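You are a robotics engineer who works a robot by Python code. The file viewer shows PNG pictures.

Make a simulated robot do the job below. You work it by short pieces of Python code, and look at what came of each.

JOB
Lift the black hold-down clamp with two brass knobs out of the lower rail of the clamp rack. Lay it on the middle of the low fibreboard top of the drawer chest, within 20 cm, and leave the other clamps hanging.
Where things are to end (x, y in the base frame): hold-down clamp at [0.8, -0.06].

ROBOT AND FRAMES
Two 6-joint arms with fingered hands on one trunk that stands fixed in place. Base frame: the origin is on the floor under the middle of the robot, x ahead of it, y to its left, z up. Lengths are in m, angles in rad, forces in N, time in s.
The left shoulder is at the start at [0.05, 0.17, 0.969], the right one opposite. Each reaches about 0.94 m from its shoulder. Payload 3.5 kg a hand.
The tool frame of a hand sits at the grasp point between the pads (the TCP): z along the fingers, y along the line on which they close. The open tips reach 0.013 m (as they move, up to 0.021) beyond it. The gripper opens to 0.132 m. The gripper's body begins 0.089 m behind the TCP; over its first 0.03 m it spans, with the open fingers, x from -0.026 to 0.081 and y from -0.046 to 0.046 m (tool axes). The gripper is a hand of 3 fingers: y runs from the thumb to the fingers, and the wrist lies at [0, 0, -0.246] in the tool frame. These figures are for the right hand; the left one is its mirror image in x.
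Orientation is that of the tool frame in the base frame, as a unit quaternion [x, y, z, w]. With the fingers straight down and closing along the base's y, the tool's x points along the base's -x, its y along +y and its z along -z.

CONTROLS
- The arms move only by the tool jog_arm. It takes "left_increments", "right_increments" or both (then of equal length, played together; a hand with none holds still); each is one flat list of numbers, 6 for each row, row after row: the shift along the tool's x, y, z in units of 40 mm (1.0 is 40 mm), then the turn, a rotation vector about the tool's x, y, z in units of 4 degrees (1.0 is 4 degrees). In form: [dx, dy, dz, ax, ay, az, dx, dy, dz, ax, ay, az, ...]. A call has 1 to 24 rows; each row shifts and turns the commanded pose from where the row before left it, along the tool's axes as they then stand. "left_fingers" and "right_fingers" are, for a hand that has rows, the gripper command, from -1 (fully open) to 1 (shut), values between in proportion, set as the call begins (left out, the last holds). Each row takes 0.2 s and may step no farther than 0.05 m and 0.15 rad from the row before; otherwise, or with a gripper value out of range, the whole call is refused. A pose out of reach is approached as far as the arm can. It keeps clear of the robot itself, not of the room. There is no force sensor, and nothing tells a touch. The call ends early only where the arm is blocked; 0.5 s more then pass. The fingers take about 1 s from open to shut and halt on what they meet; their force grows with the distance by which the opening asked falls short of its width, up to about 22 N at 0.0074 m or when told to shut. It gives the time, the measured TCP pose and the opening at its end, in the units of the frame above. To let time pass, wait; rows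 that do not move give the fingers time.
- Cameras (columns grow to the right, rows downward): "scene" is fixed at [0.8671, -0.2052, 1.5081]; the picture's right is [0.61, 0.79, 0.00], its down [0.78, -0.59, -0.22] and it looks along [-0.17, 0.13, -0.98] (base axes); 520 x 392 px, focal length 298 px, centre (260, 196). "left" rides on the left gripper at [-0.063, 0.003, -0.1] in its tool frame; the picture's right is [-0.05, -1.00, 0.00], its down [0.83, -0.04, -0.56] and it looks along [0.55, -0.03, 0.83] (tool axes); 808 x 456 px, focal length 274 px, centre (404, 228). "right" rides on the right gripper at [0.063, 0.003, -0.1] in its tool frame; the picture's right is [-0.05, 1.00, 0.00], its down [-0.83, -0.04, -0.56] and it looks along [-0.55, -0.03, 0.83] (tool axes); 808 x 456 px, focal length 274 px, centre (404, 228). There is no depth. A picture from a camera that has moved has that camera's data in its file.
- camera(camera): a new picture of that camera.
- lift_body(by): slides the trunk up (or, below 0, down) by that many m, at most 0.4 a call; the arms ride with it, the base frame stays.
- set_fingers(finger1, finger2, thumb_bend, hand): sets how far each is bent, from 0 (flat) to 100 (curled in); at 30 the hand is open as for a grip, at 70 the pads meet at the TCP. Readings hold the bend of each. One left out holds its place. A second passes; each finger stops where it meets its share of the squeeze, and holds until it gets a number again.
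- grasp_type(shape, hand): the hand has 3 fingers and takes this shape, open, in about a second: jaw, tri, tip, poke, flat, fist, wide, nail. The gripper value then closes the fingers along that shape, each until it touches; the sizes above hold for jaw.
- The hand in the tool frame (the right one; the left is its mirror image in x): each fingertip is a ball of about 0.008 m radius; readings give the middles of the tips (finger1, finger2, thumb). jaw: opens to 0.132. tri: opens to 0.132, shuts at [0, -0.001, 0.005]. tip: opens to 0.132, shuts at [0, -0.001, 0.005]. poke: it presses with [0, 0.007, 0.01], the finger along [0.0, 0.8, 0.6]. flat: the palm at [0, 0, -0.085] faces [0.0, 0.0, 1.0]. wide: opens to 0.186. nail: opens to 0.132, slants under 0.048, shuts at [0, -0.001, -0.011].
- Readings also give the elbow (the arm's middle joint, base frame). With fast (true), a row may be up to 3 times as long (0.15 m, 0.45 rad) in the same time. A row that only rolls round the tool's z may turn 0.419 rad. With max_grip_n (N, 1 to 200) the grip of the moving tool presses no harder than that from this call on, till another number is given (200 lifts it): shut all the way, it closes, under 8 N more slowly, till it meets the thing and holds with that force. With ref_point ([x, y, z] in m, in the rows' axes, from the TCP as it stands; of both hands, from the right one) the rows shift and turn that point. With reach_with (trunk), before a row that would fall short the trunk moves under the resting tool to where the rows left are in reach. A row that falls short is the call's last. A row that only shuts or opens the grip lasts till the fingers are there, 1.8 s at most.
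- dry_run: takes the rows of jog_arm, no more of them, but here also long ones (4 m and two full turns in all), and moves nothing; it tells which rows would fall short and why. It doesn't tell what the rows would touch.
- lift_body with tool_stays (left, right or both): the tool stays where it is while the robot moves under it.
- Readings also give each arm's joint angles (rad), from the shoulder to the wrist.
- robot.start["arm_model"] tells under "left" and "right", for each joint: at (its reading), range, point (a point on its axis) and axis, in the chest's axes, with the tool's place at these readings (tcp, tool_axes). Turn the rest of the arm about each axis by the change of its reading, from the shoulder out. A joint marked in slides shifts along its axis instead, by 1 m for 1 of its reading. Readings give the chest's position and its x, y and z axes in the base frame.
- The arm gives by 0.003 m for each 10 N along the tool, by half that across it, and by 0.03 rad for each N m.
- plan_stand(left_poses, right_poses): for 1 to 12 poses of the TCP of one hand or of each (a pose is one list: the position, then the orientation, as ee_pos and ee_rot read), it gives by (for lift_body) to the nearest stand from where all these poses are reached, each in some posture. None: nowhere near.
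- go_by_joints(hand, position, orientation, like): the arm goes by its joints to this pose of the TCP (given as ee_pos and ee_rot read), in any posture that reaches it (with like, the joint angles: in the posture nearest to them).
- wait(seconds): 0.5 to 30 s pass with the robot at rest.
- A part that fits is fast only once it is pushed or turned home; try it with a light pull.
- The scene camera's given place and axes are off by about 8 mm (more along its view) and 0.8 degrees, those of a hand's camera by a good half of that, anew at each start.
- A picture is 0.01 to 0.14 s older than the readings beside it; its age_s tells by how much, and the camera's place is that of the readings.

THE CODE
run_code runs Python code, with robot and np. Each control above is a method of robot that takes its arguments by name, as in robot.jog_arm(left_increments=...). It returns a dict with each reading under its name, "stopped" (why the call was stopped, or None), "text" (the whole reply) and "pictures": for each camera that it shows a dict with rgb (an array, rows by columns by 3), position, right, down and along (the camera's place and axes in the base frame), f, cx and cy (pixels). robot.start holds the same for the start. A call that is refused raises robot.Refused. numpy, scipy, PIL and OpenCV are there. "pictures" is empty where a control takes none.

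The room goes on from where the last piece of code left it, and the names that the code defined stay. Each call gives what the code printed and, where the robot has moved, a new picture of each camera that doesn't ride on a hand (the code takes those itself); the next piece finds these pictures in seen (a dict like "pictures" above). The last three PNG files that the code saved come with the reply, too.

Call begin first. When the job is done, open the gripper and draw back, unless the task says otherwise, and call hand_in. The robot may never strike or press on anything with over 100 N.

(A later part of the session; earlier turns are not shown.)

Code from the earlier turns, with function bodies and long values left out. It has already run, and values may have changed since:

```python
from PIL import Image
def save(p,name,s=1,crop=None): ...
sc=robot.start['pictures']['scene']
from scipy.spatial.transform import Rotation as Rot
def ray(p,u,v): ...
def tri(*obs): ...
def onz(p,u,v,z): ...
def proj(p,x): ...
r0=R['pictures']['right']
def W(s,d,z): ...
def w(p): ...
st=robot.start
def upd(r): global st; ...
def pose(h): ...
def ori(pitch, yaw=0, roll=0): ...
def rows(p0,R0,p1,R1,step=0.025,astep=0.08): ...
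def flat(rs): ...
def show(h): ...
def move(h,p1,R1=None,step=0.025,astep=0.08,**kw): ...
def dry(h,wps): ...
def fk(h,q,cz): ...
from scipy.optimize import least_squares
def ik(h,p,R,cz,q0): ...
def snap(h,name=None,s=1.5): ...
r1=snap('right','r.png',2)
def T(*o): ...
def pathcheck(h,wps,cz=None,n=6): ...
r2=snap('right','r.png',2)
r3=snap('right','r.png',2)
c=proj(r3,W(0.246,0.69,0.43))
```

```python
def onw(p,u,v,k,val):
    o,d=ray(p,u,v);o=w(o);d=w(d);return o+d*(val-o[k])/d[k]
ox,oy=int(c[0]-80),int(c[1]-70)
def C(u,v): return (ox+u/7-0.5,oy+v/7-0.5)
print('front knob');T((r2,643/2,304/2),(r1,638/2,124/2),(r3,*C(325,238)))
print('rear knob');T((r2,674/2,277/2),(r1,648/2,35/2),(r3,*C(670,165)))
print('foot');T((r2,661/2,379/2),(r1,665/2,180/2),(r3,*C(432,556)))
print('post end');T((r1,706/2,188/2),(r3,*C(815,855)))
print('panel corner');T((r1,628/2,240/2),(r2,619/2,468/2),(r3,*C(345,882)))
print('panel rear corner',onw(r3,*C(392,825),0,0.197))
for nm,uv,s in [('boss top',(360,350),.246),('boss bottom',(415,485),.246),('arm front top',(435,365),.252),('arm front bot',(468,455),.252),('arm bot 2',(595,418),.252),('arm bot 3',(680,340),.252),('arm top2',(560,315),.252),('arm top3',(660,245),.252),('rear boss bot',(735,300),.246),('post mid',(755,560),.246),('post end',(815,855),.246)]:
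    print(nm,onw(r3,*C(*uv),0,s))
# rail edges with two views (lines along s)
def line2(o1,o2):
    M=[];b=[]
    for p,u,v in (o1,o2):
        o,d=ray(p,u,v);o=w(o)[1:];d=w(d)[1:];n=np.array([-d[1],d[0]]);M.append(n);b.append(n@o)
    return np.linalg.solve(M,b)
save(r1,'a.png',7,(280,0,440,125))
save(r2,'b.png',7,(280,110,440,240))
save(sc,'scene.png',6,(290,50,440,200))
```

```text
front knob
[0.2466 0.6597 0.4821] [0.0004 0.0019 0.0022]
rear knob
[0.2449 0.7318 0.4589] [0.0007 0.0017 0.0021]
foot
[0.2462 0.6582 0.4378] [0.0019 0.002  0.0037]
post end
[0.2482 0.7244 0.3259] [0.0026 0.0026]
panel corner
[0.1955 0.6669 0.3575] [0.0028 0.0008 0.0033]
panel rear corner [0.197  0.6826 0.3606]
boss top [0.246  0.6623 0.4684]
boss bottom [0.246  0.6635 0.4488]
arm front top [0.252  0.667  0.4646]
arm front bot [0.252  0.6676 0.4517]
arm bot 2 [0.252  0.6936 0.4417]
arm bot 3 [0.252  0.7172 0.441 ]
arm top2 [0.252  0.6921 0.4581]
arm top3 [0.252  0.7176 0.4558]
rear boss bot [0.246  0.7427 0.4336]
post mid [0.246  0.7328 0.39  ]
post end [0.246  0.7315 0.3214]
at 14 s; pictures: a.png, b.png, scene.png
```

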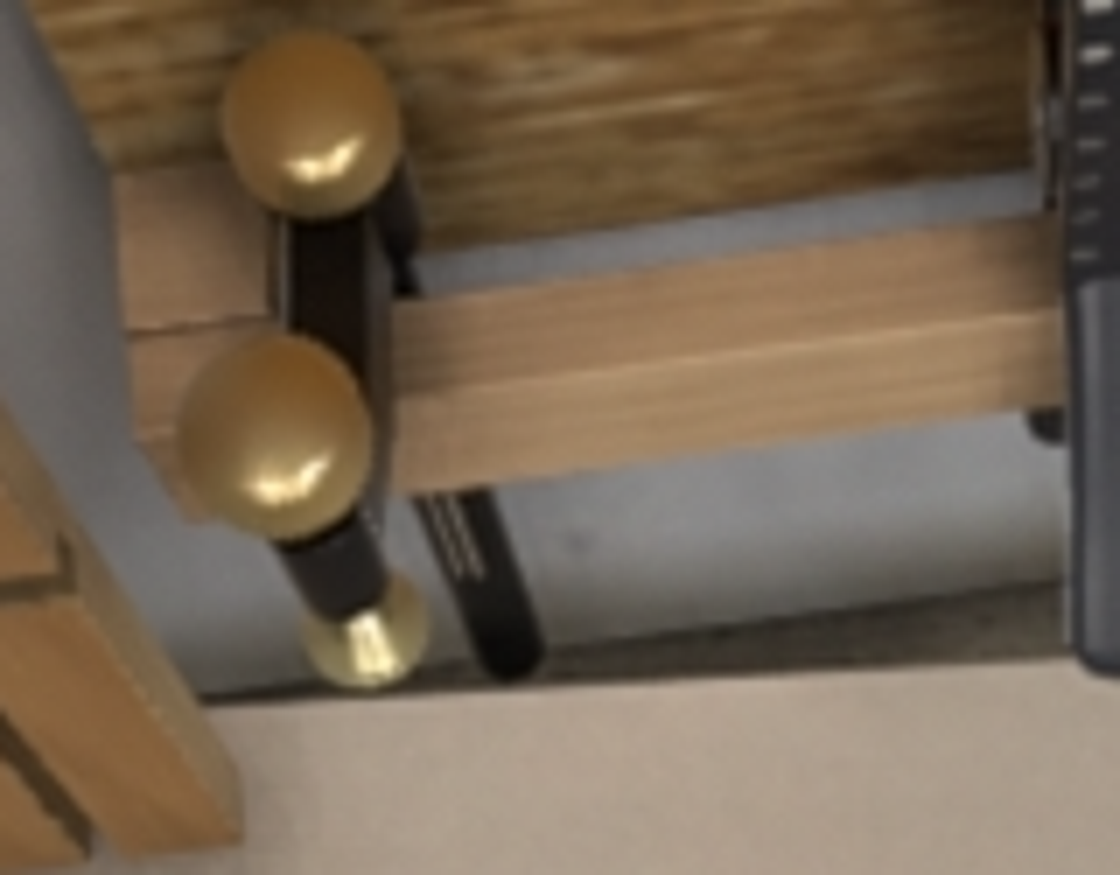

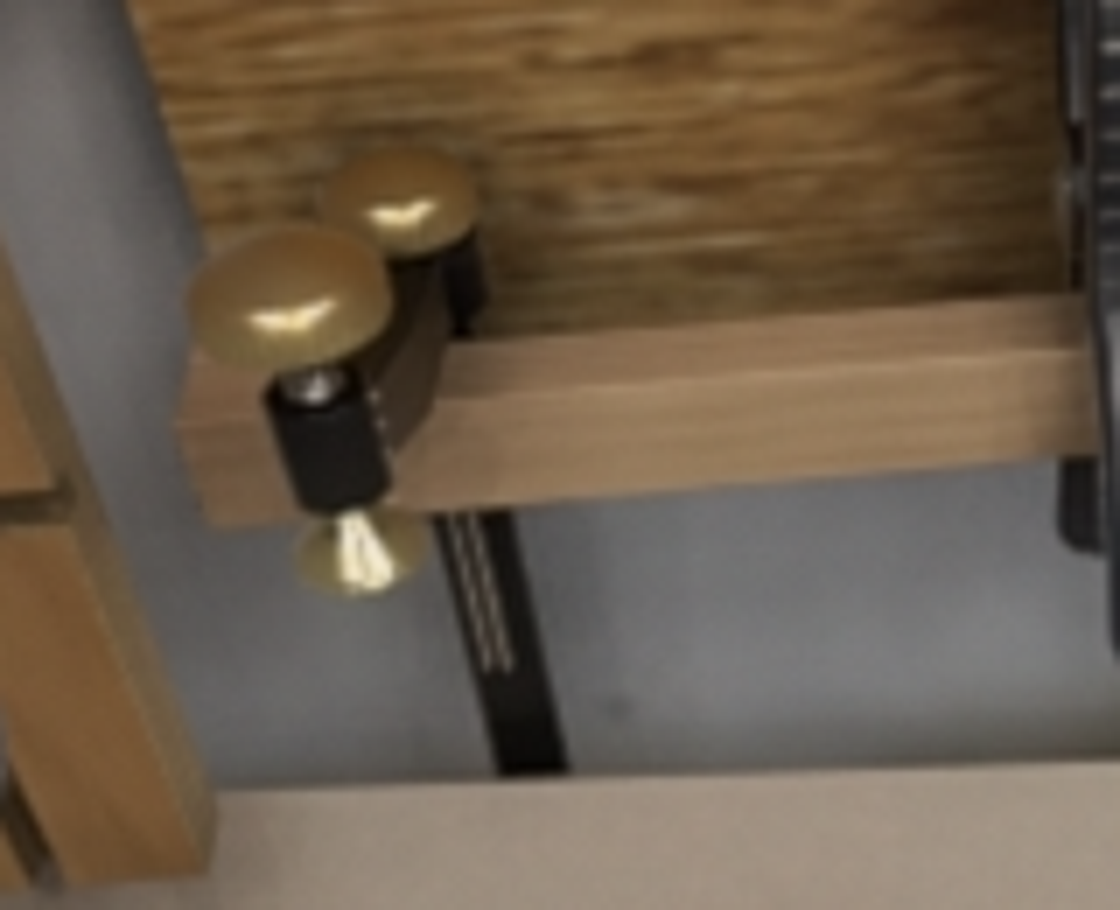

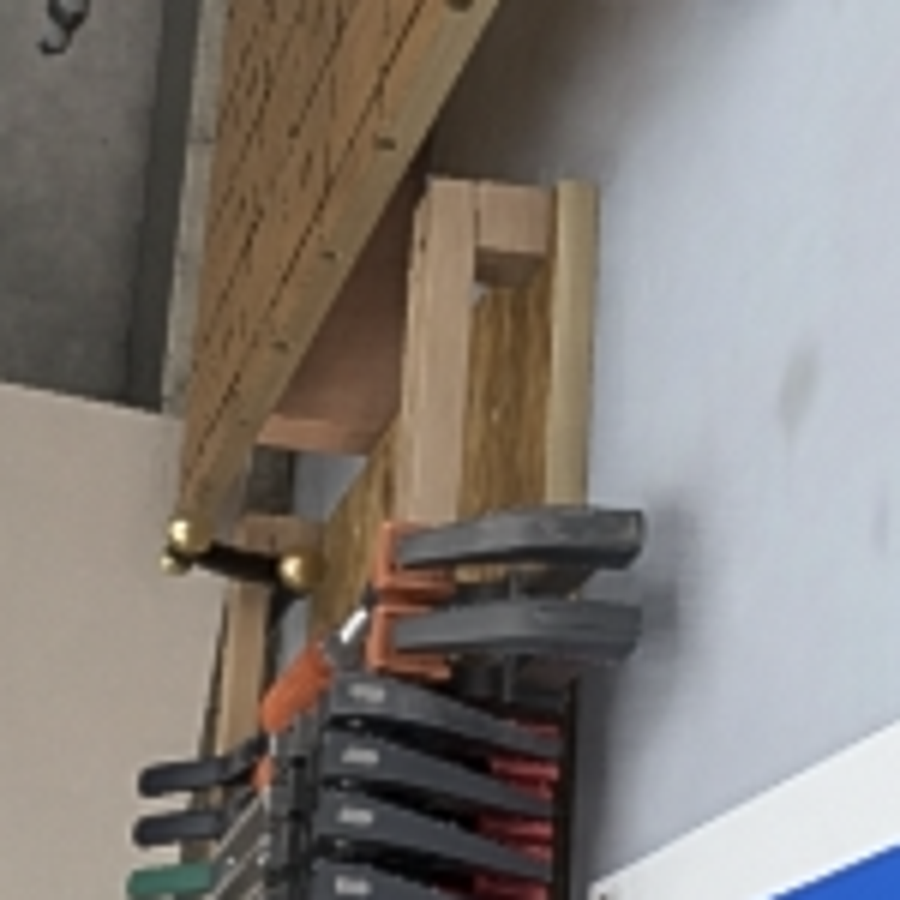

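```python
Rg=ori(0,50,-90)
print(w(Rg.apply([1,0,0])),w(Rg.apply([0,1,0])),w(Rg.apply([0,0,1])))
Rl=ori(50,0,-180)
for cz in (0.70,0.72,0.75):
    for nm,p,R_ in [('pre',W(0.246,0.659,0.46)-0.08*Rg.apply([0,0,1]),Rg),('grasp',W(0.246,0.659,0.46),Rg),('lift',W(0.246,0.659,0.61),Rg),('out',W(0.30,0.52,0.61),Rg),('lay',W(0.52,0.53,0.35),Rl)]:
        print(cz,nm,ik('right',p,R_,cz,[-0.1,1.2,0,0.2,1.5,-1.0,-2.0]))
l1=snap('left')
pathcheck('left',[(np.array([0.29,0.53,0.60]),pose('left')[1]),(np.array([0.19,0.585,0.64]),pose('left')[1])],n=3)
print('ledge',T((r1,279/2,346/2),(r2,183/2,603/2)))
```

```text
[-0.6428 -0.766   0.    ] [0. 0. 1.] [-0.766   0.6428  0.    ]
0.7 pre (array([-0.1342,  1.2   ,  0.    ,  0.244 ,  1.6173, -1.4511, -1.9446]), np.True_)
0.7 grasp (array([-0.2597,  1.2081,  0.    ,  0.2583,  1.6624, -1.3337, -1.9446]), np.True_)
0.7 lift (array([-0.2597,  1.4288,  0.    ,  0.2206,  1.6073, -1.3195, -1.7176]), np.True_)
0.7 out (array([-0.0585,  1.4053,  0.    ,  0.1303,  1.5792, -1.5188, -1.7366]), np.True_)
0.7 lay (array([-0.0252,  1.294 ,  0.    ,  0.1725,  0.5918, -0.8084, -2.5591]), np.True_)
0.72 pre (array([-0.1342,  1.1722,  0.    ,  0.2515,  1.6206, -1.4524, -1.9725]), np.True_)
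0.72 grasp (array([-0.2597,  1.1808,  0.    ,  0.2656,  1.6689, -1.3363, -1.9725]), np.True_)
0.72 lift (array([-0.2597,  1.398 ,  0.    ,  0.2237,  1.6151, -1.3207, -1.7493]), np.True_)
0.72 out (array([-0.0585,  1.3697,  0.    ,  0.1339,  1.5811, -1.5191, -1.7723]), np.True_)
0.72 lay (array([-0.0252,  1.2618,  0.    ,  0.1783,  0.6096, -0.7818, -2.5846]), np.True_)
0.75 pre (array([-0.1342,  1.1318,  0.    ,  0.2637,  1.6254, -1.4545, -2.0131]), np.True_)
0.75 grasp (array([-0.2597,  1.141 ,  0.    ,  0.2776,  1.6783, -1.3404, -2.0132]), np.True_)
0.75 lift (array([-0.2597,  1.3525,  0.    ,  0.2295,  1.6267, -1.323 , -1.7962]), np.True_)
0.75 out (array([-0.0585,  1.3173,  0.    ,  0.1407,  1.5838, -1.5197, -1.8248]), np.True_)
0.75 lay (array([-0.0251,  1.2148,  0.    ,  0.1881,  0.6384, -0.7437, -2.6244]), np.True_)
[ 0.7809  1.225   0.      0.0256 -0.0011 -1.2267  0.7923] True
[ 0.8832  1.2592  0.      0.0254 -0.0013 -1.2607  0.69  ] True
[ 0.9823  1.296   0.      0.0298 -0.0014 -1.2974  0.5908] True
-
[ 1.0703  1.3238  0.      0.0249 -0.0015 -1.3251  0.5029] True
[ 1.1582  1.3539  0.      0.0235 -0.0016 -1.3551  0.4149] True
[ 1.2448  1.3856  0.      0.0258 -0.0016 -1.3865  0.3283] True
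-
[-0.1812  0.6375  0.2494] [0.0013 0.0013]
ledge [-0.1812  0.6375  0.2494]
at 14 s; pictures: none, as the robot has not moved
```

```python
move('right',W(0.35,0.53,0.52),ori(8,30),step=0.015,astep=0.05)
r4=snap('right')
Rleft=pose('left')[1]
move('left',np.array([0.29,0.51,0.60]),Rleft,step=0.02)
move('left',np.array([0.19,0.575,0.66]),Rleft,step=0.02)
l2=snap('left','l.png')
```

```text
right wall [0.3499 0.5309 0.5187] base [0.6311 0.0769 0.5187] z [-0.4924  0.8595 -0.1374] x [-0.0698  0.1183  0.9905] open 0.132 bend [30.0, 30.0, 30.0] q [-0.033, 0.876, 0.0, 0.23, 1.709, -1.194, -0.695] chest 0.9676 stopped None
left wall [-0.2001  0.5512  0.6008] base [0.2907 0.5093 0.6008] z [-0.0013 -0.0015 -1.    ] x [-0.6457 -0.7636  0.002 ] open 0.1318 bend [30.0, 30.0, 30.0] q [0.953, 1.288, 0.0, 0.014, 0.0, -1.288, 0.618] chest 0.9676 stopped None
left wall [-0.3157  0.5175  0.6605] base [0.1901 0.5756 0.6605] z [ 0.0015 -0.0013 -1.    ] x [-0.6457 -0.7636  0.    ] open 0.1318 bend [30.0, 30.0, 30.0] q [1.239, 1.428, 0.0, 0.014, 0.002, -1.429, 0.332] chest 0.9676 stopped None
at 20 s; pictures: scene, l.png
```

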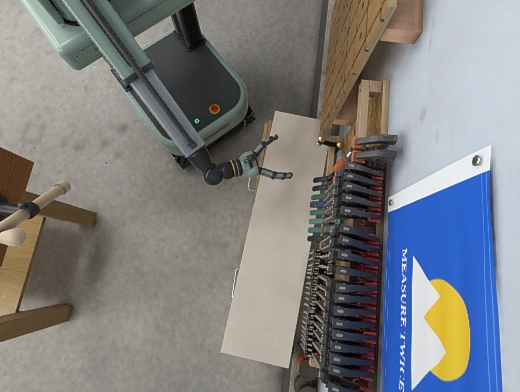

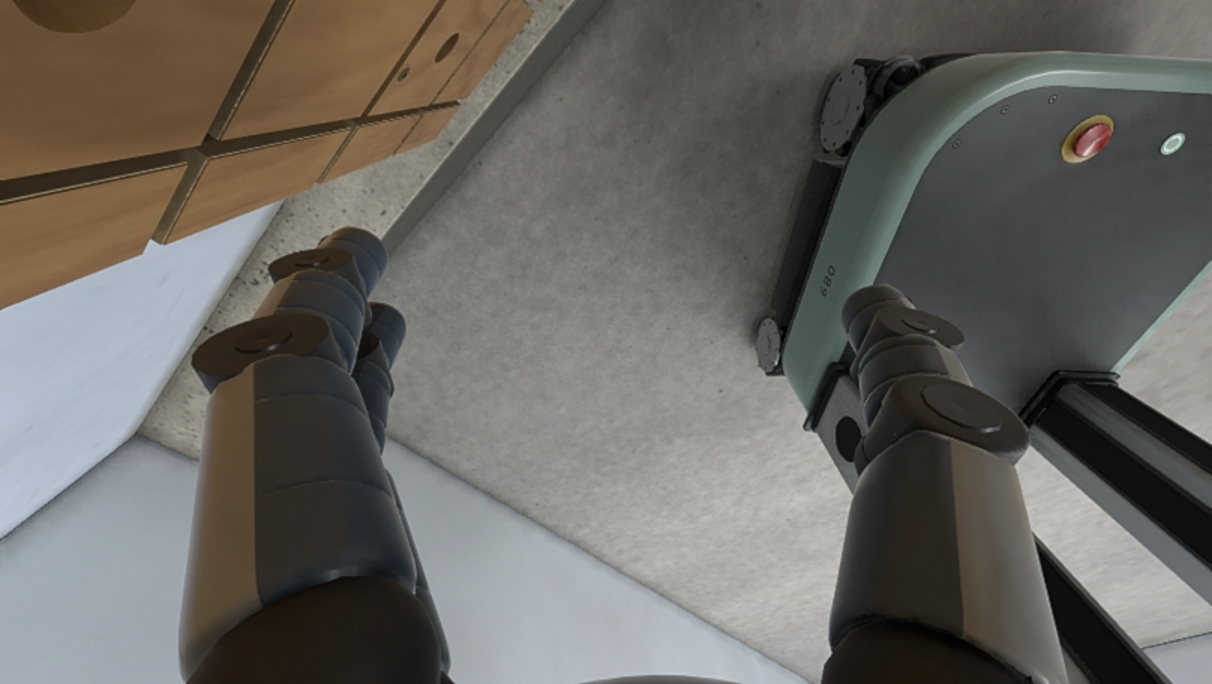

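```python
r=upd(robot.lift_body(by=-0.27,tool_stays='right'));print(r['text'])
show('right');show('left')
if not r['stopped']:
    move('right',W(0.35,0.56,0.52),Rg,step=0.015,astep=0.08)
    r5=snap('right')
    def saver(p,name,s=1.5,crop=None):
        im=Image.fromarray(p['rgb'])
        if crop: im=im.crop(crop)
        im=im.resize((int(im.width*s),int(im.height*s)),Image.BICUBIC).transpose(Image.ROTATE_90);im.save(name)
    saver(r5,'r.png',1.8)
```

```text
clock: 24.9
left_ee_pos: [0.1897, 0.5754, 0.3905]
left_ee_rot: [-0.001, 1.0, 0.0, -0.001]
left_opening: 0.1318
left_shape: jaw
left_bend: [30.0, 30.0, 30.0]
left_fingertips: [[-0.0125, 0.0735, 0.0051], [0.012, 0.074, 0.0054], [0.0002, -0.075, 0.0043]]
left_joint angles: [1.237, 1.426, 0.0, 0.012, 0.0, -1.426, 0.333]
left_elbow: [0.1571, 0.4813, 0.6521]
right_ee_pos: [0.6317, 0.0762, 0.5185]
right_ee_rot: [0.616, 0.435, 0.537, -0.378]
right_opening: 0.132
right_shape: jaw
right_bend: [30.0, 30.0, 30.0]
right_fingertips: [[0.012, 0.0735, 0.005], [-0.0124, 0.0744, 0.0048], [-0.0003, -0.0747, 0.0045]]
right_joint angles: [-0.033, 1.286, 0.0, 0.101, 1.539, -1.173, -0.253]
right_elbow: [0.4535, -0.154, 0.5838]
trunk travel left (down, up): [-0.184, 0.526]
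chest position: [0.0007, -0.0005, 0.6998]
chest axes: [[1.0, 0.0, 0.0002], [0.0, 1.0, -0.0005], [-0.0002, 0.0005, 1.0]]
right wall [0.3508 0.5309 0.5185] base [0.6317 0.0762 0.5185] z [-0.4958  0.8575 -0.1374] x [-0.0701  0.1182  0.9905] open 0.132 bend [30.0, 30.0, 30.0] q [-0.033, 1.286, 0.0, 0.101, 1.539, -1.173, -0.253] chest 0.6998 stopped None
left wall [-0.3158  0.517   0.3905] base [0.1897 0.5754 0.3905] z [-0.0013 -0.0015 -1.    ] x [-0.6457 -0.7636  0.002 ] open 0.1318 bend [30.0, 30.0, 30.0] q [1.237, 1.426, 0.0, 0.012, 0.0, -1.426, 0.333] chest 0.6998 stopped None
right wall [0.3489 0.5597 0.5211] base [0.6525 0.0963 0.5211] z [-0.7659  0.6429 -0.0028] x [-0.6429 -0.7659  0.0028] open 0.132 bend [30.0, 30.0, 30.0] q [-0.033, 1.283, 0.0, 0.211, 1.578, -1.545, -1.854] chest 0.6998 stopped None
at 29 s; pictures: scene, r.png
```

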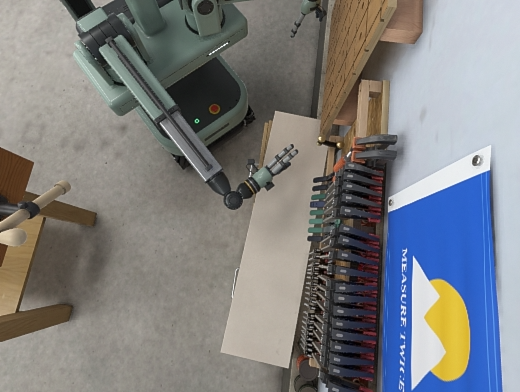

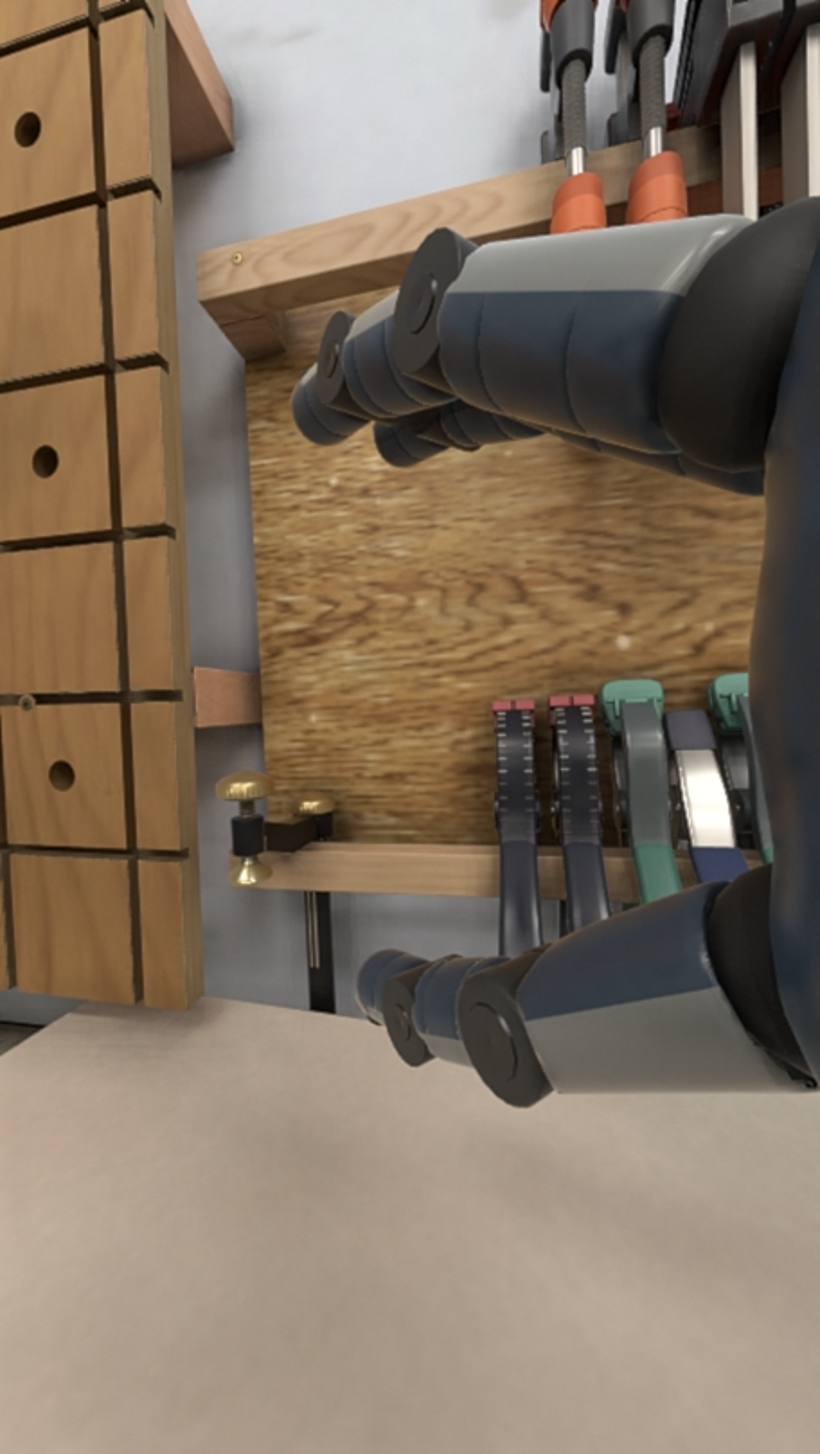

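```python
zg=Rg.apply([0,0,1]);xg=Rg.apply([1,0,0])
G=W(0.2465,0.660,0.460)
move('right',G-0.08*zg,Rg,step=0.012)
r6=snap('right');st6=st
saver(r6,'a.png',1.8)
fp=[]
for g in (0.25,-0.25):
    r=upd(robot.jog_arm(right_increments=[0]*6,right_fingers=g));print(g,r['right_opening'],r['right_fingertips'],r['right_bend'])
    fp.append((snap('right'),r))
saver(fp[0][0],'b.png',3,(220,60,590,420))
saver(fp[1][0],'c.png',3,(220,60,590,420))
```

```text
right wall [0.3084 0.61   0.4589] base [0.6646 0.1597 0.4589] z [-0.7659  0.6429  0.0071] x [-0.6429 -0.7659 -0.0028] open 0.132 bend [30.0, 30.0, 30.0] q [-0.133, 1.201, 0.0, 0.246, 1.623, -1.456, -1.946] chest 0.6998 stopped None
0.25 0.0435 [[0.0119, 0.0288, 0.0051], [-0.0124, 0.0293, 0.0047], [0.0, -0.0304, 0.0041]] [58.0, 58.0, 56.0]
-0.25 0.0801 [[0.0119, 0.0497, 0.0049], [-0.0113, 0.0492, 0.0051], [-0.0002, -0.0498, 0.0042]] [45.0, 45.0, 46.0]
at 34 s; pictures: scene, a.png, b.png, c.png
```

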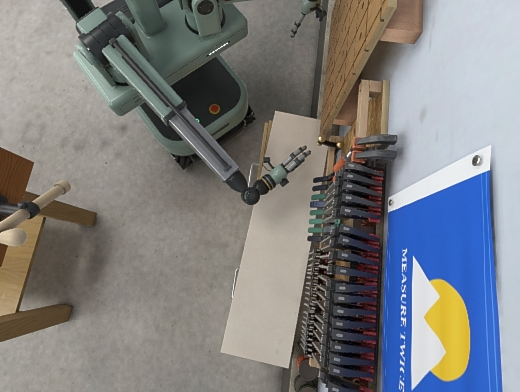

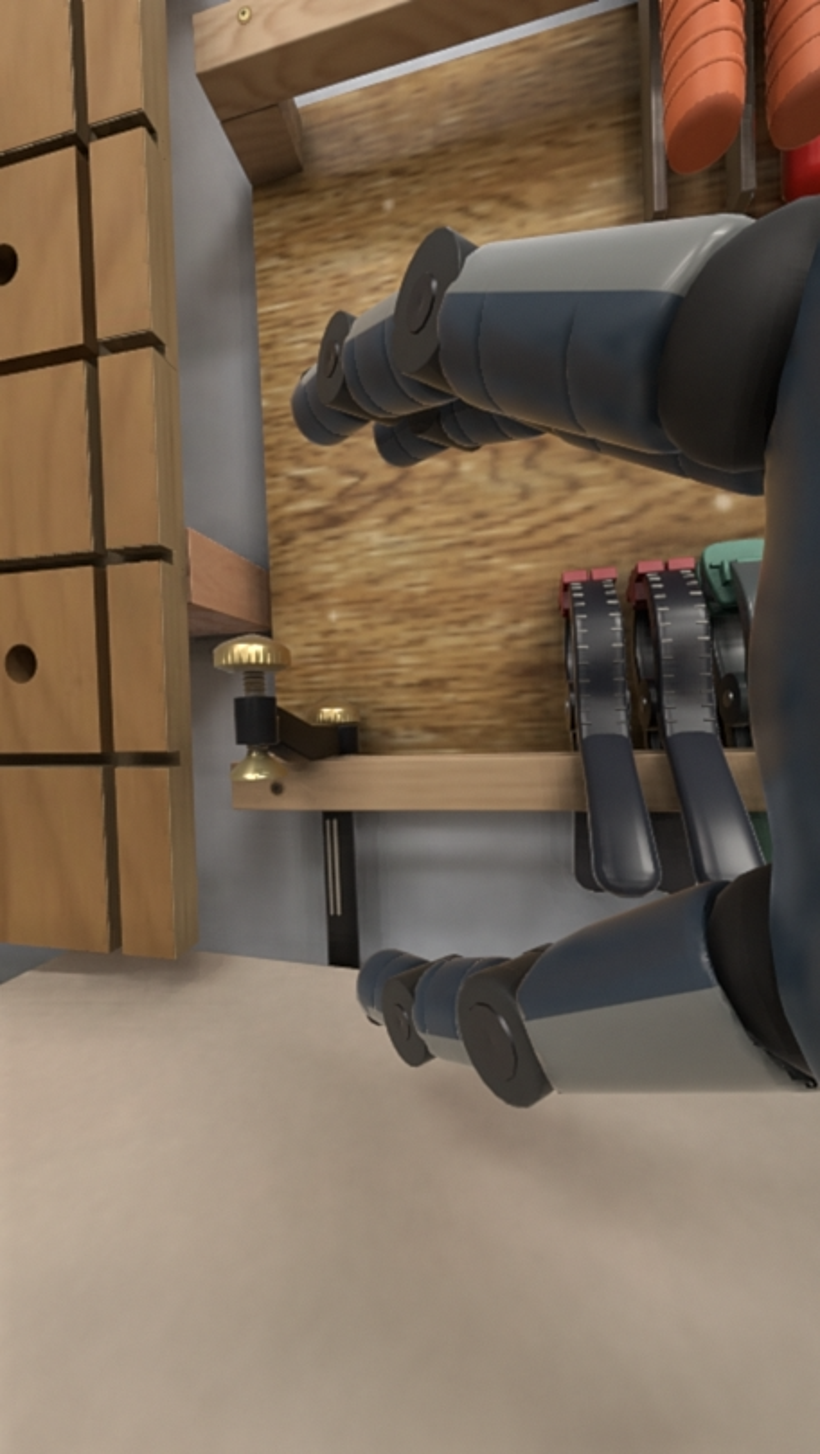

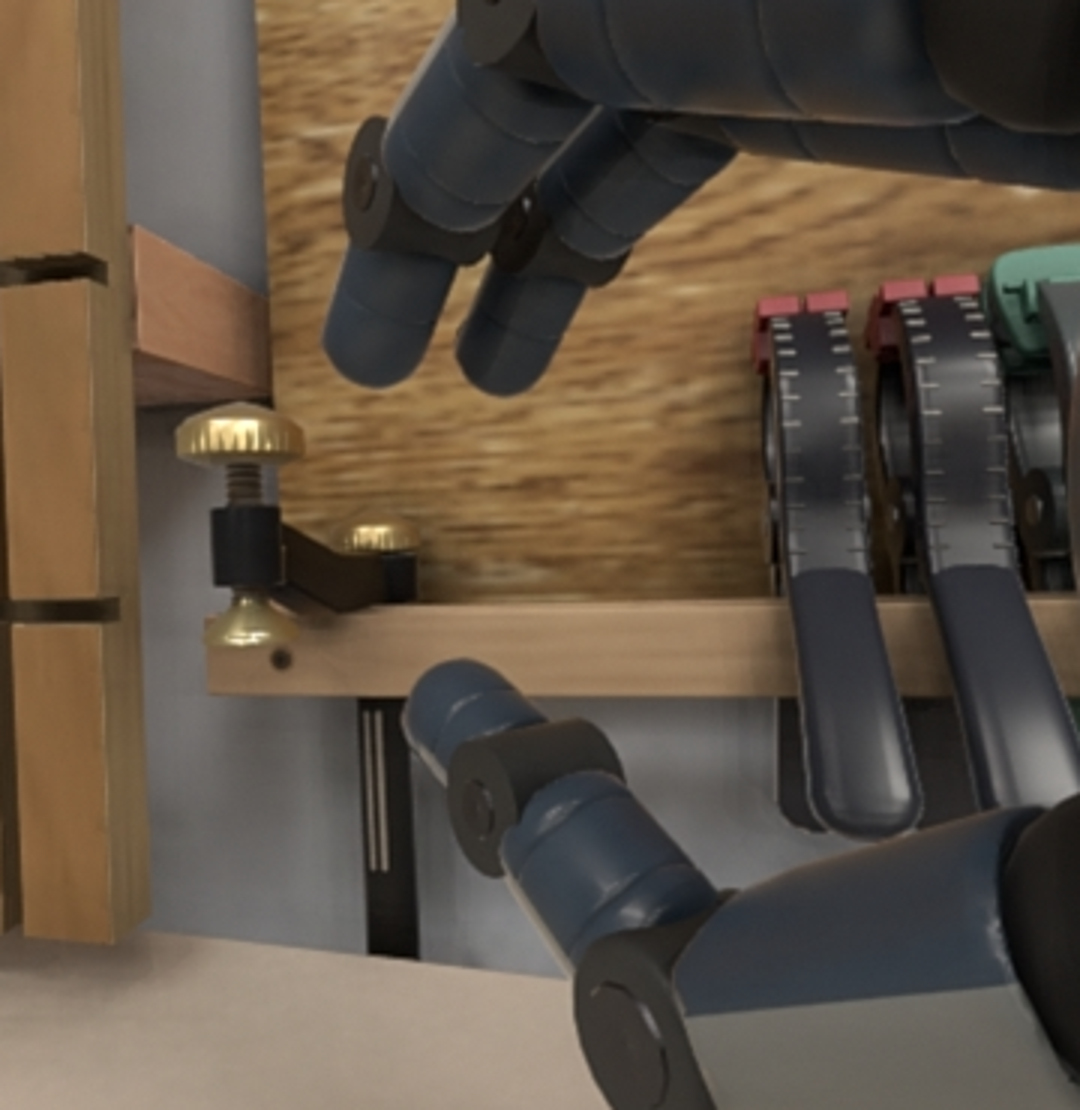

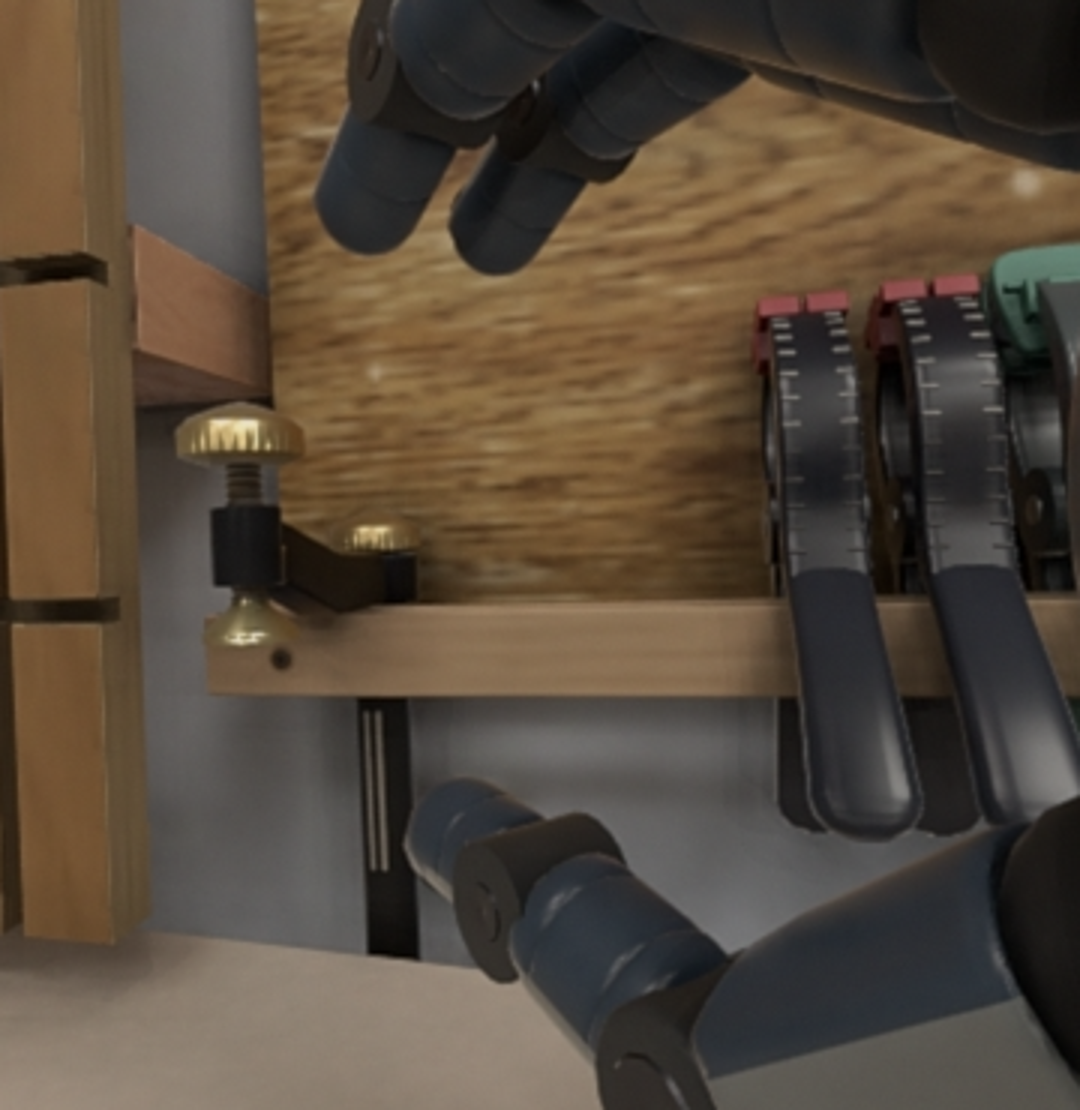

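```python
def RB(x,y): return (220+(1110-y)/3-0.5,60+x/3-0.5)
def RF(x,y): return ((1454-y)/1.8-0.5,x/1.8-0.5)
def H(x,y): return (x/2-0.5,y/2-0.5)
def C1(x,y): return (280+x/7-0.5,y/7-0.5)
def C2(x,y): return (280+x/7-0.5,110+y/7-0.5)
def adj(p,x):
    Rc=np.column_stack([p['right'],p['down'],p['along']]);R2=Rc@Rot.from_rotvec(x[3:6]).as_matrix()
    q=dict(p);q['position']=np.array(p['position'])+Rc@x[:3];q['right'],q['down'],q['along']=R2.T;return q
pb=fp[0][0]
feats={'fk':[(r1,C1(273,437)),(r2,C2(288,297)),(r3,C(325,238)),(r5,RF(244,787)),(pb,RB(240,437))],
'rk':[(r1,C1(312,125)),(r2,C2(400,200)),(r3,C(670,165)),(r5,RF(316,805)),(pb,RB(380,538))],
'foot':[(r1,C1(366,630)),(r2,C2(361,552)),(r3,C(432,556)),(r5,RF(251,875)),(pb,RB(252,636))],
'screw':[(r1,H(276,68)),(r2,H(295,222)),(r3,H(262,160)),(r5,RF(27,702))],
'hole':[(r1,H(398,129)),(r2,H(398,303)),(r3,H(361,262)),(r5,RF(62,775)),(r6,RF(20,663))],
'corner':[(r1,C1(240,843)),(r2,C2(205,876)),(r3,C(345,882)),(r5,RF(188,1008)),(pb,RB(114,944))],
'red':[(r2,H(885,157)),(r3,H(942,158)),(r5,RF(514,702)),(pb,RB(803,297))],
'rs':[(r3,C(515,465)),(pb,RB(281,658))]}
tips=[]
for (p,r),uv in zip(fp,[[(379,333),(504,349),(461,715)],[(370,200),(498,227),(463,833)]]):
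    Rr=Rot.from_quat(r['right_ee_rot'])
    for t,u in zip(r['right_fingertips'],uv):
        X=np.array(r['right_ee_pos'])+Rr.apply(t);tips.append((p,X,RB(*u)));print(proj(p,X),np.array(RB(*u)))
names=list(feats)
X0=[tri(*[(p,*u) for p,u in feats[n]])[0] for n in names]
def res(x):
    e=[]
    for i,n in enumerate(names):
        for p,u in feats[n]: e+=list(proj(adj(p,x),x[6+3*i:9+3*i])-u)
    for p,X,u in tips: e+=list(proj(adj(p,x),X)-u)
    return np.r_[e,x[:3]/0.004,x[3:6]/0.008]
s=least_squares(res,np.r_[np.zeros(6),np.ravel(X0)],x_scale=0.01);cal=s.x[:6]
print(cal,np.sqrt(np.mean(s.fun**2)));print(s.fun.round(1))
p0,R0=pose('right')
for i,n in enumerate(names): print(n,w(X0[i]),w(s.x[6+3*i:9+3*i]),'tool',R0.inv().apply(s.x[6+3*i:9+3*i]-p0))
```

```text
[472.2895 185.4186] [478.5    185.8333]
[469.0729 233.1877] [473.1667 227.5   ]
[337.6335 217.225 ] [351.1667 213.1667]
[522.5669 183.1634] [522.8333 182.8333]
[511.9696 228.8556] [513.8333 225.5   ]
[295.0273 219.4782] [311.8333 213.8333]
[-0.0037  0.0019 -0.0089 -0.0021 -0.005  -0.007 ] 0.629576708113335
[-0.1  0.8 -0.8 -0.5 -1.   0.1  0.3  1.3 -0.5  0.7  0.7 -0.1 -0.2 -0.5
  0.5  0.2  0.3 -0.6 -0.2 -0.4  0.1 -0.  -0.5 -0.7  0.1  0.7 -0.3  0.1
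  0.3  0.  -0.1  0.6 -0.2 -0.7  0.4  0.2  0.   0.1 -0.1  0.7 -0.5 -0.4
  0.3  0.3  0.1  0.   0.1  0.4  0.8 -0.3 -0.2 -1.3  0.2 -0.1 -1.2 -0.5
  0.4 -0.2  0.  -0.3  0.6  0.8  0.8  0.1  0.  -0.7 -0.2 -0.  -0.1  0.2
 -1.3 -1.7  0.4  1.4  0.1 -0.1  1.3 -0.5  0.  -0.4 -0.3  1.  -0.9  0.5
 -2.2 -0.3 -0.6 -0.9]
fk [0.2458 0.6539 0.4862] [0.2362 0.6599 0.4821] tool [0.0081 0.023  0.0876]
rk [0.2446 0.7253 0.4635] [0.2346 0.7368 0.457 ] tool [-0.0499 -0.0022  0.1381]
foot [0.2465 0.6528 0.4436] [0.2362 0.6602 0.4352] tool [ 0.0079 -0.0238  0.0877]
screw [0.1079 0.655  0.5332] [0.089  0.6594 0.5315] tool [0.1029 0.0723 0.2002]
hole [0.1273 0.6564 0.4918] [0.1098 0.6615 0.4876] tool [0.0879 0.0284 0.1856]
corner [0.1989 0.6586 0.3682] [0.1834 0.6685 0.3511] tool [ 0.0355 -0.1081  0.1332]
red [0.3673 0.7316 0.5222] [0.3672 0.7402 0.5212] tool [-0.1377  0.0621  0.0388]
rs [0.2267 0.6971 0.4289] [0.2196 0.6994 0.4234] tool [-0.0115 -0.0357  0.1255]
at 34 s; pictures: none, as the robot has not moved
```

```python
G=W(0.2362,0.660,0.4615)
move('right',G-0.05*zg+0.03*xg,Rg,step=0.01)
r7=snap('right')
move('right',G-0.05*zg-0.02*xg,Rg,step=0.01)
r8=snap('right')
move('right',G-0.035*zg,Rg,step=0.01)
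r9=snap('right');st9=st;print(st['right_fingertips'])
from PIL import ImageDraw
def crop_show(p,name,box,s,pts=()):
    im=Image.fromarray(p['rgb']).crop(box);im=im.resize((im.width*s,im.height*s),Image.BICUBIC);d=ImageDraw.Draw(im)
    for X in pts:
        u=(proj(adj(p,cal),X)+0.5-np.array(box[:2]))*s
        d.ellipse([u[0]-3,u[1]-3,u[0]+3,u[1]+3],fill=(255,0,0))
    im=im.transpose(Image.ROTATE_90);im.save(name)
PX=[s.x[6+3*i:9+3*i] for i in range(len(names))]
def tipsW():
    p0,R0=pose('right');return [p0+R0.apply(t) for t in st['right_fingertips']]
box=(270,80,550,300)
crop_show(r7,'a.png',box,4,PX);crop_show(r8,'b.png',box,4,PX);crop_show(r9,'c.png',box,4,PX+tipsW())
```

```text
right wall [0.2558 0.6047 0.4612] base [0.6265 0.1964 0.4612] z [-0.7668  0.6418  0.0028] x [-0.6418 -0.7668 -0.0014] open 0.0802 bend [45.0, 45.0, 46.0] q [-0.206, 1.185, 0.0, 0.216, 1.653, -1.389, -1.965] chest 0.6998 stopped None
right wall [0.2873 0.6448 0.4615] base [0.6775 0.1983 0.4615] z [-0.7668  0.6418 -0.0014] x [-0.6418 -0.7668  0.0042] open 0.0802 bend [45.0, 45.0, 46.0] q [-0.19, 1.216, 0.0, 0.262, 1.634, -1.4, -1.927] chest 0.6998 stopped None
right wall [0.2638 0.6354 0.4629] base [0.6551 0.2102 0.4629] z [-0.7659  0.6429 -0.0014] x [-0.6429 -0.7659  0.0028] open 0.0802 bend [45.0, 45.0, 46.0] q [-0.218, 1.206, 0.0, 0.246, 1.646, -1.372, -1.937] chest 0.6998 stopped None
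[[0.0119, 0.0497, 0.0049], [-0.0113, 0.0492, 0.0051], [-0.0002, -0.0498, 0.0042]]
at 38 s; pictures: scene, a.png, b.png, c.png
```

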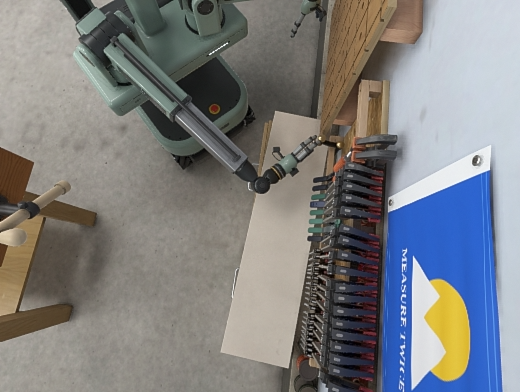

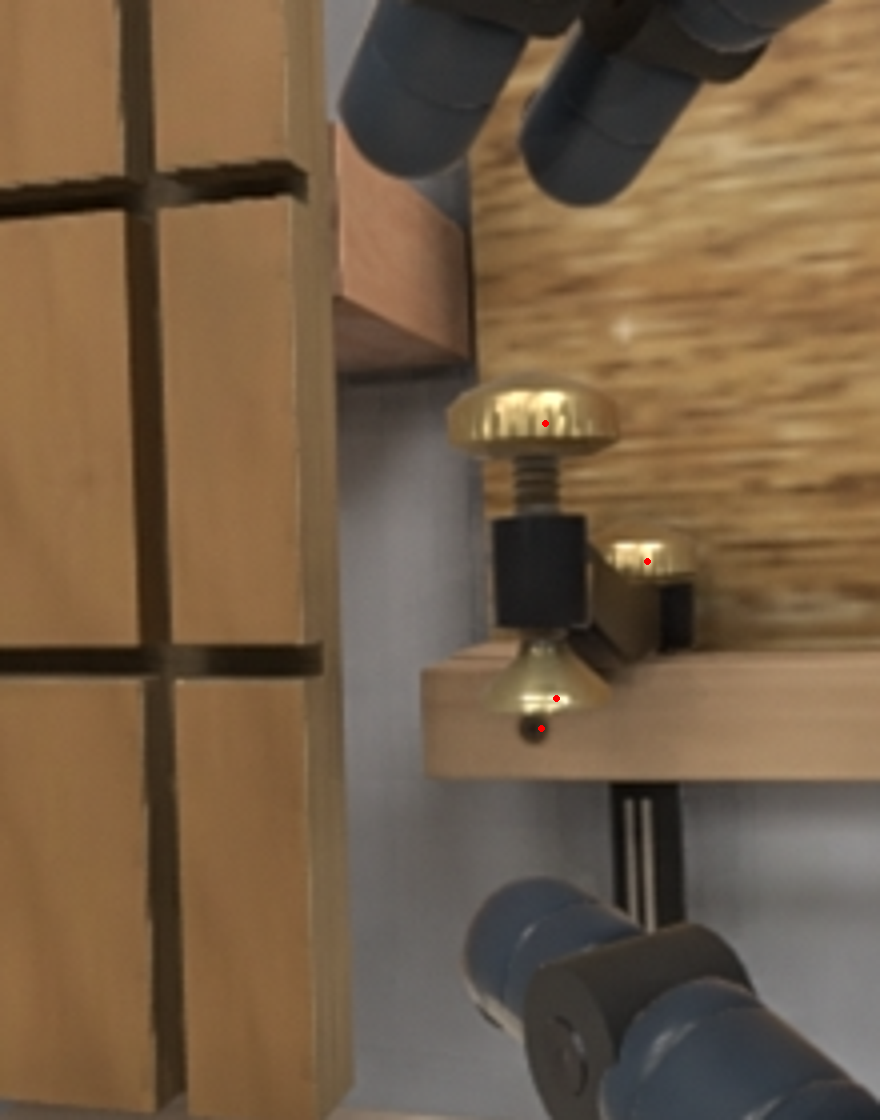

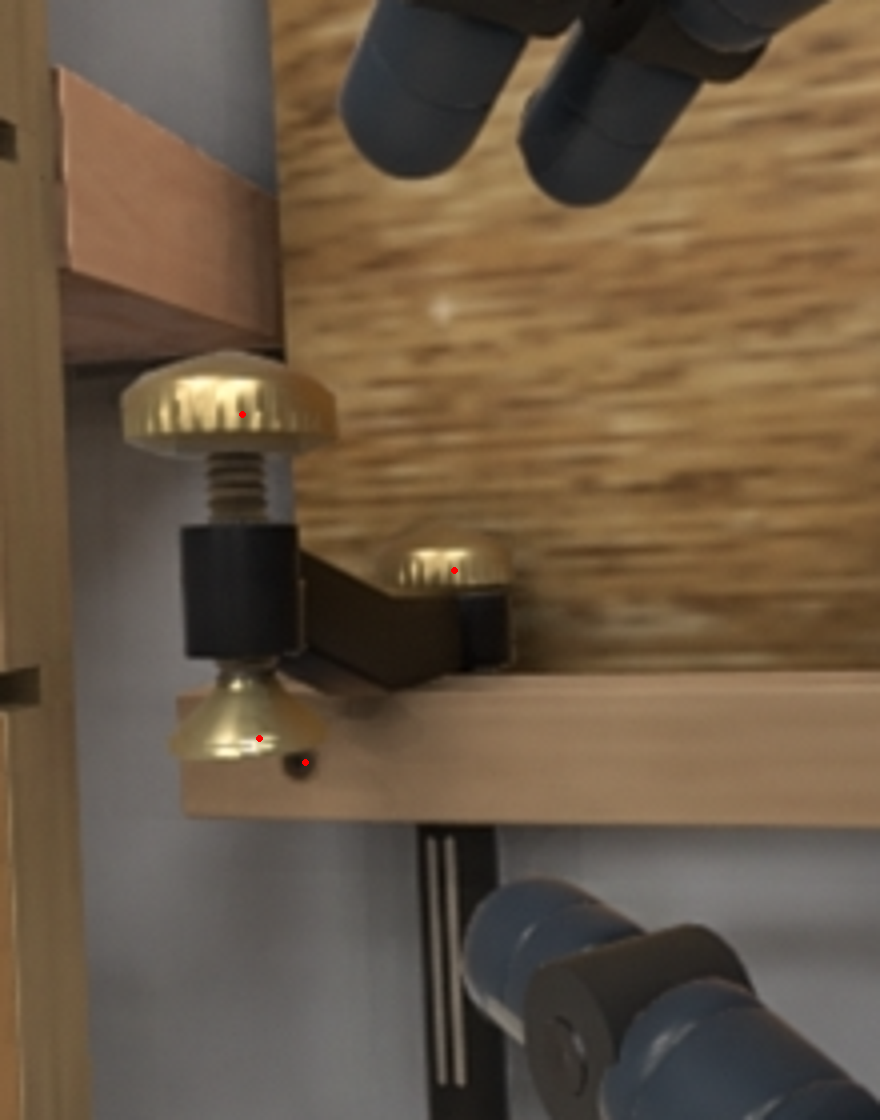

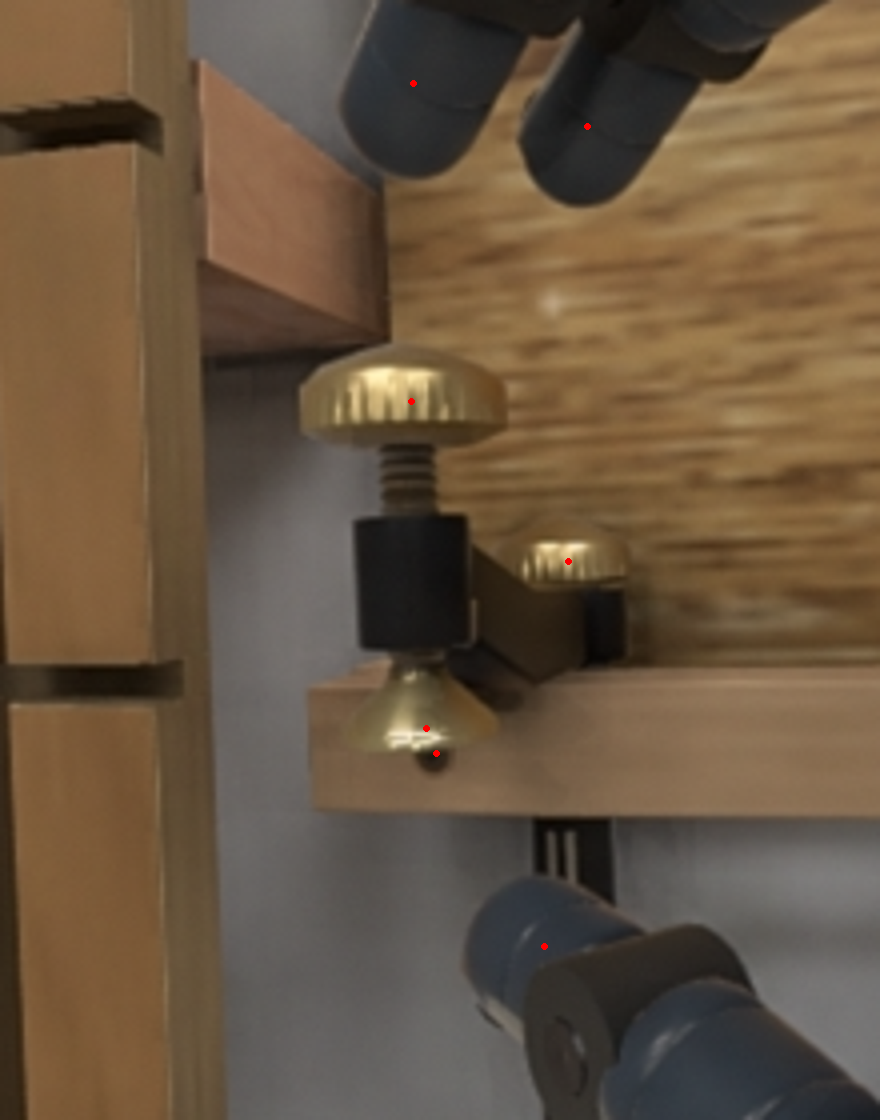

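```python
def RC(x,y): return (270+(1120-y)/4-0.5,80+x/4-0.5)
feats['fk']+=[(r7,RC(534,420)),(r8,RC(229,408)),(r9,RC(404,398))]
feats['foot']+=[(r7,RC(545,700)),(r8,RC(247,742)),(r9,RC(421,732))]
feats['rs']+=[(r7,RC(534,728)),(r8,RC(299,764)),(r9,RC(433,757))]
feats['rk']+=[(r7,RC(643,558)),(r8,RC(449,567)),(r9,RC(566,560))]
feats['top']=[(r7,RC(533,374)),(r8,RC(227,350)),(r9,RC(402,343)),(pb,RB(239,403))]
feats['bossb']=[(r7,RC(542,626)),(r8,RC(243,657)),(r9,RC(416,646)),(pb,RB(248,583))]
names=list(feats)
X0=[tri(*[(p,*u) for p,u in feats[n]])[0] for n in names]
s=least_squares(res,np.r_[np.zeros(6),np.ravel(X0)],x_scale=0.01);cal=s.x[:6]
print(cal,np.sqrt(np.mean(s.fun**2)))
upd(robot.wait(seconds=0.5));show('right')
p0,R0=pose('right')
PT={n:s.x[6+3*i:9+3*i] for i,n in enumerate(names)}
for n in names: print(n,w(PT[n]),'tool',R0.inv().apply(PT[n]-p0))
# local-only estimate
for n in ('fk','foot','top'):
    x,e=tri(*[(adj(p,cal),*u) for p,u in feats[n][-4:]]);print(n,w(x),e)
a9=adj(r9,cal);dep=(PT['fk']-a9['position'])@a9['along'];print('knob dia',208/4/274*dep,'foot dia',157/4/274*dep)
a2=adj(r2,cal);a3=adj(r3,cal);a1=adj(r1,cal)
print('table corner',T((a2,*H(318,823)),(a3,*H(119,796))))
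print('post end',T((a1,*C1(512,660)),(a3,*C(815,855))))
print('orange',T((adj(r5,cal),*RF(577,178)),(sc,295+50.5,105+54)))
```

```text
[-0.0036  0.0024 -0.009  -0.     -0.0062 -0.0083] 0.7266302664457217
right wall [0.2636 0.6355 0.4628] base [0.655  0.2104 0.4628] z [-0.7668  0.6418 -0.0014] x [-0.6418 -0.7668  0.0042] open 0.0802 bend [45.0, 45.0, 46.0] q [-0.218, 1.206, 0.0, 0.246, 1.646, -1.372, -1.939] chest 0.6998 stopped None
fk [0.2353 0.6596 0.4824] tool [-0.0003  0.0196  0.0372]
rk [0.2337 0.7372 0.4572] tool [-0.0589 -0.0052  0.0882]
foot [0.2347 0.661  0.4345] tool [-0.0011 -0.0282  0.0385]
screw [0.0878 0.6595 0.5315] tool [0.0947 0.0685 0.1501]
hole [0.1085 0.6619 0.4873] tool [0.0793 0.0244 0.1358]
corner [0.1822 0.6695 0.3498] tool [ 0.0257 -0.113   0.0844]
red [0.367  0.7409 0.5213] tool [-0.147   0.0591 -0.0117]
rs [0.2179 0.7008 0.4226] tool [-0.0209 -0.04    0.077 ]
top [0.2346 0.6603 0.4907] tool [-0.0003  0.0279  0.0381]
bossb [0.2343 0.661  0.4471] tool [-0.0009 -0.0156  0.0388]
fk [0.2341 0.6611 0.4828] [0.0006 0.0003 0.0008 0.0005]
foot [0.2339 0.6622 0.4343] [0.0008 0.0005 0.0009 0.0006]
top [0.2342 0.6611 0.4908] [0.0004 0.001  0.0004 0.0006]
knob dia 0.029627080432571302 foot dia 0.02236274821112353
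[0.0834 0.4628 0.3296] [0.0005 0.0005]
table corner [0.0834 0.4628 0.3296]
[0.2328 0.7363 0.3082] [0.0005 0.0005]
post end [0.2328 0.7363 0.3082]
[0.4075 0.6925 0.7598] [0.0016 0.0016]
orange [0.4075 0.6925 0.7598]
at 39 s; pictures: scene
```

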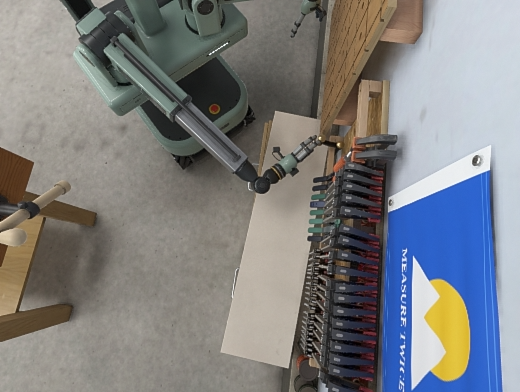

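```python
rr=robot.camera(camera='right');r10=rr['pictures']['right']
print([k for k in rr])
p0,R0=pose('right')
for p in (r9,r10):
    print(R0.inv().apply(p['position']-p0),R0.inv().apply(p['right']),R0.inv().apply(p['along']))
    print([proj(adj(p,cal),X) for X in tipsW()])
for p,r in fp:
    Rr=Rot.from_quat(r['right_ee_rot']);print(Rr.inv().apply(p['position']-r['right_ee_pos']),Rr.inv().apply(p['right']),Rr.inv().apply(p['along']))
print(s.fun[-18:].round(1))
crop_show(r10,'c.png',box,4,list(PT.values())+tipsW())
```

```text
['stopped', 'text', 'taken', 'pictures']
[ 0.0621  0.0017 -0.0991] [-0.0518  0.9986  0.0014] [-0.5564 -0.0301  0.8304]
[array([528.4845, 182.3444]), array([517.6525, 225.8015]), array([312.872 , 214.5916])]
[ 0.0622  0.0016 -0.099 ] [-0.0516  0.9986  0.0016] [-0.5555 -0.0301  0.831 ]
[array([528.7556, 182.9553]), array([517.9038, 226.386 ]), array([313.0866, 215.1103])]
[ 0.0626  0.0023 -0.1008] [-0.0521  0.9986 -0.0034] [-0.5553 -0.026   0.8313]
[ 0.0626  0.0023 -0.1008] [-0.0521  0.9986 -0.0034] [-0.5553 -0.026   0.8313]
[-1.1 -2.   0.6  1.2  0.3 -0.5  1.4 -0.8  0.2 -0.5 -0.   0.6 -0.9  0.6
 -2.2 -0.  -0.8 -1. ]
at 39 s; pictures: c.png
```

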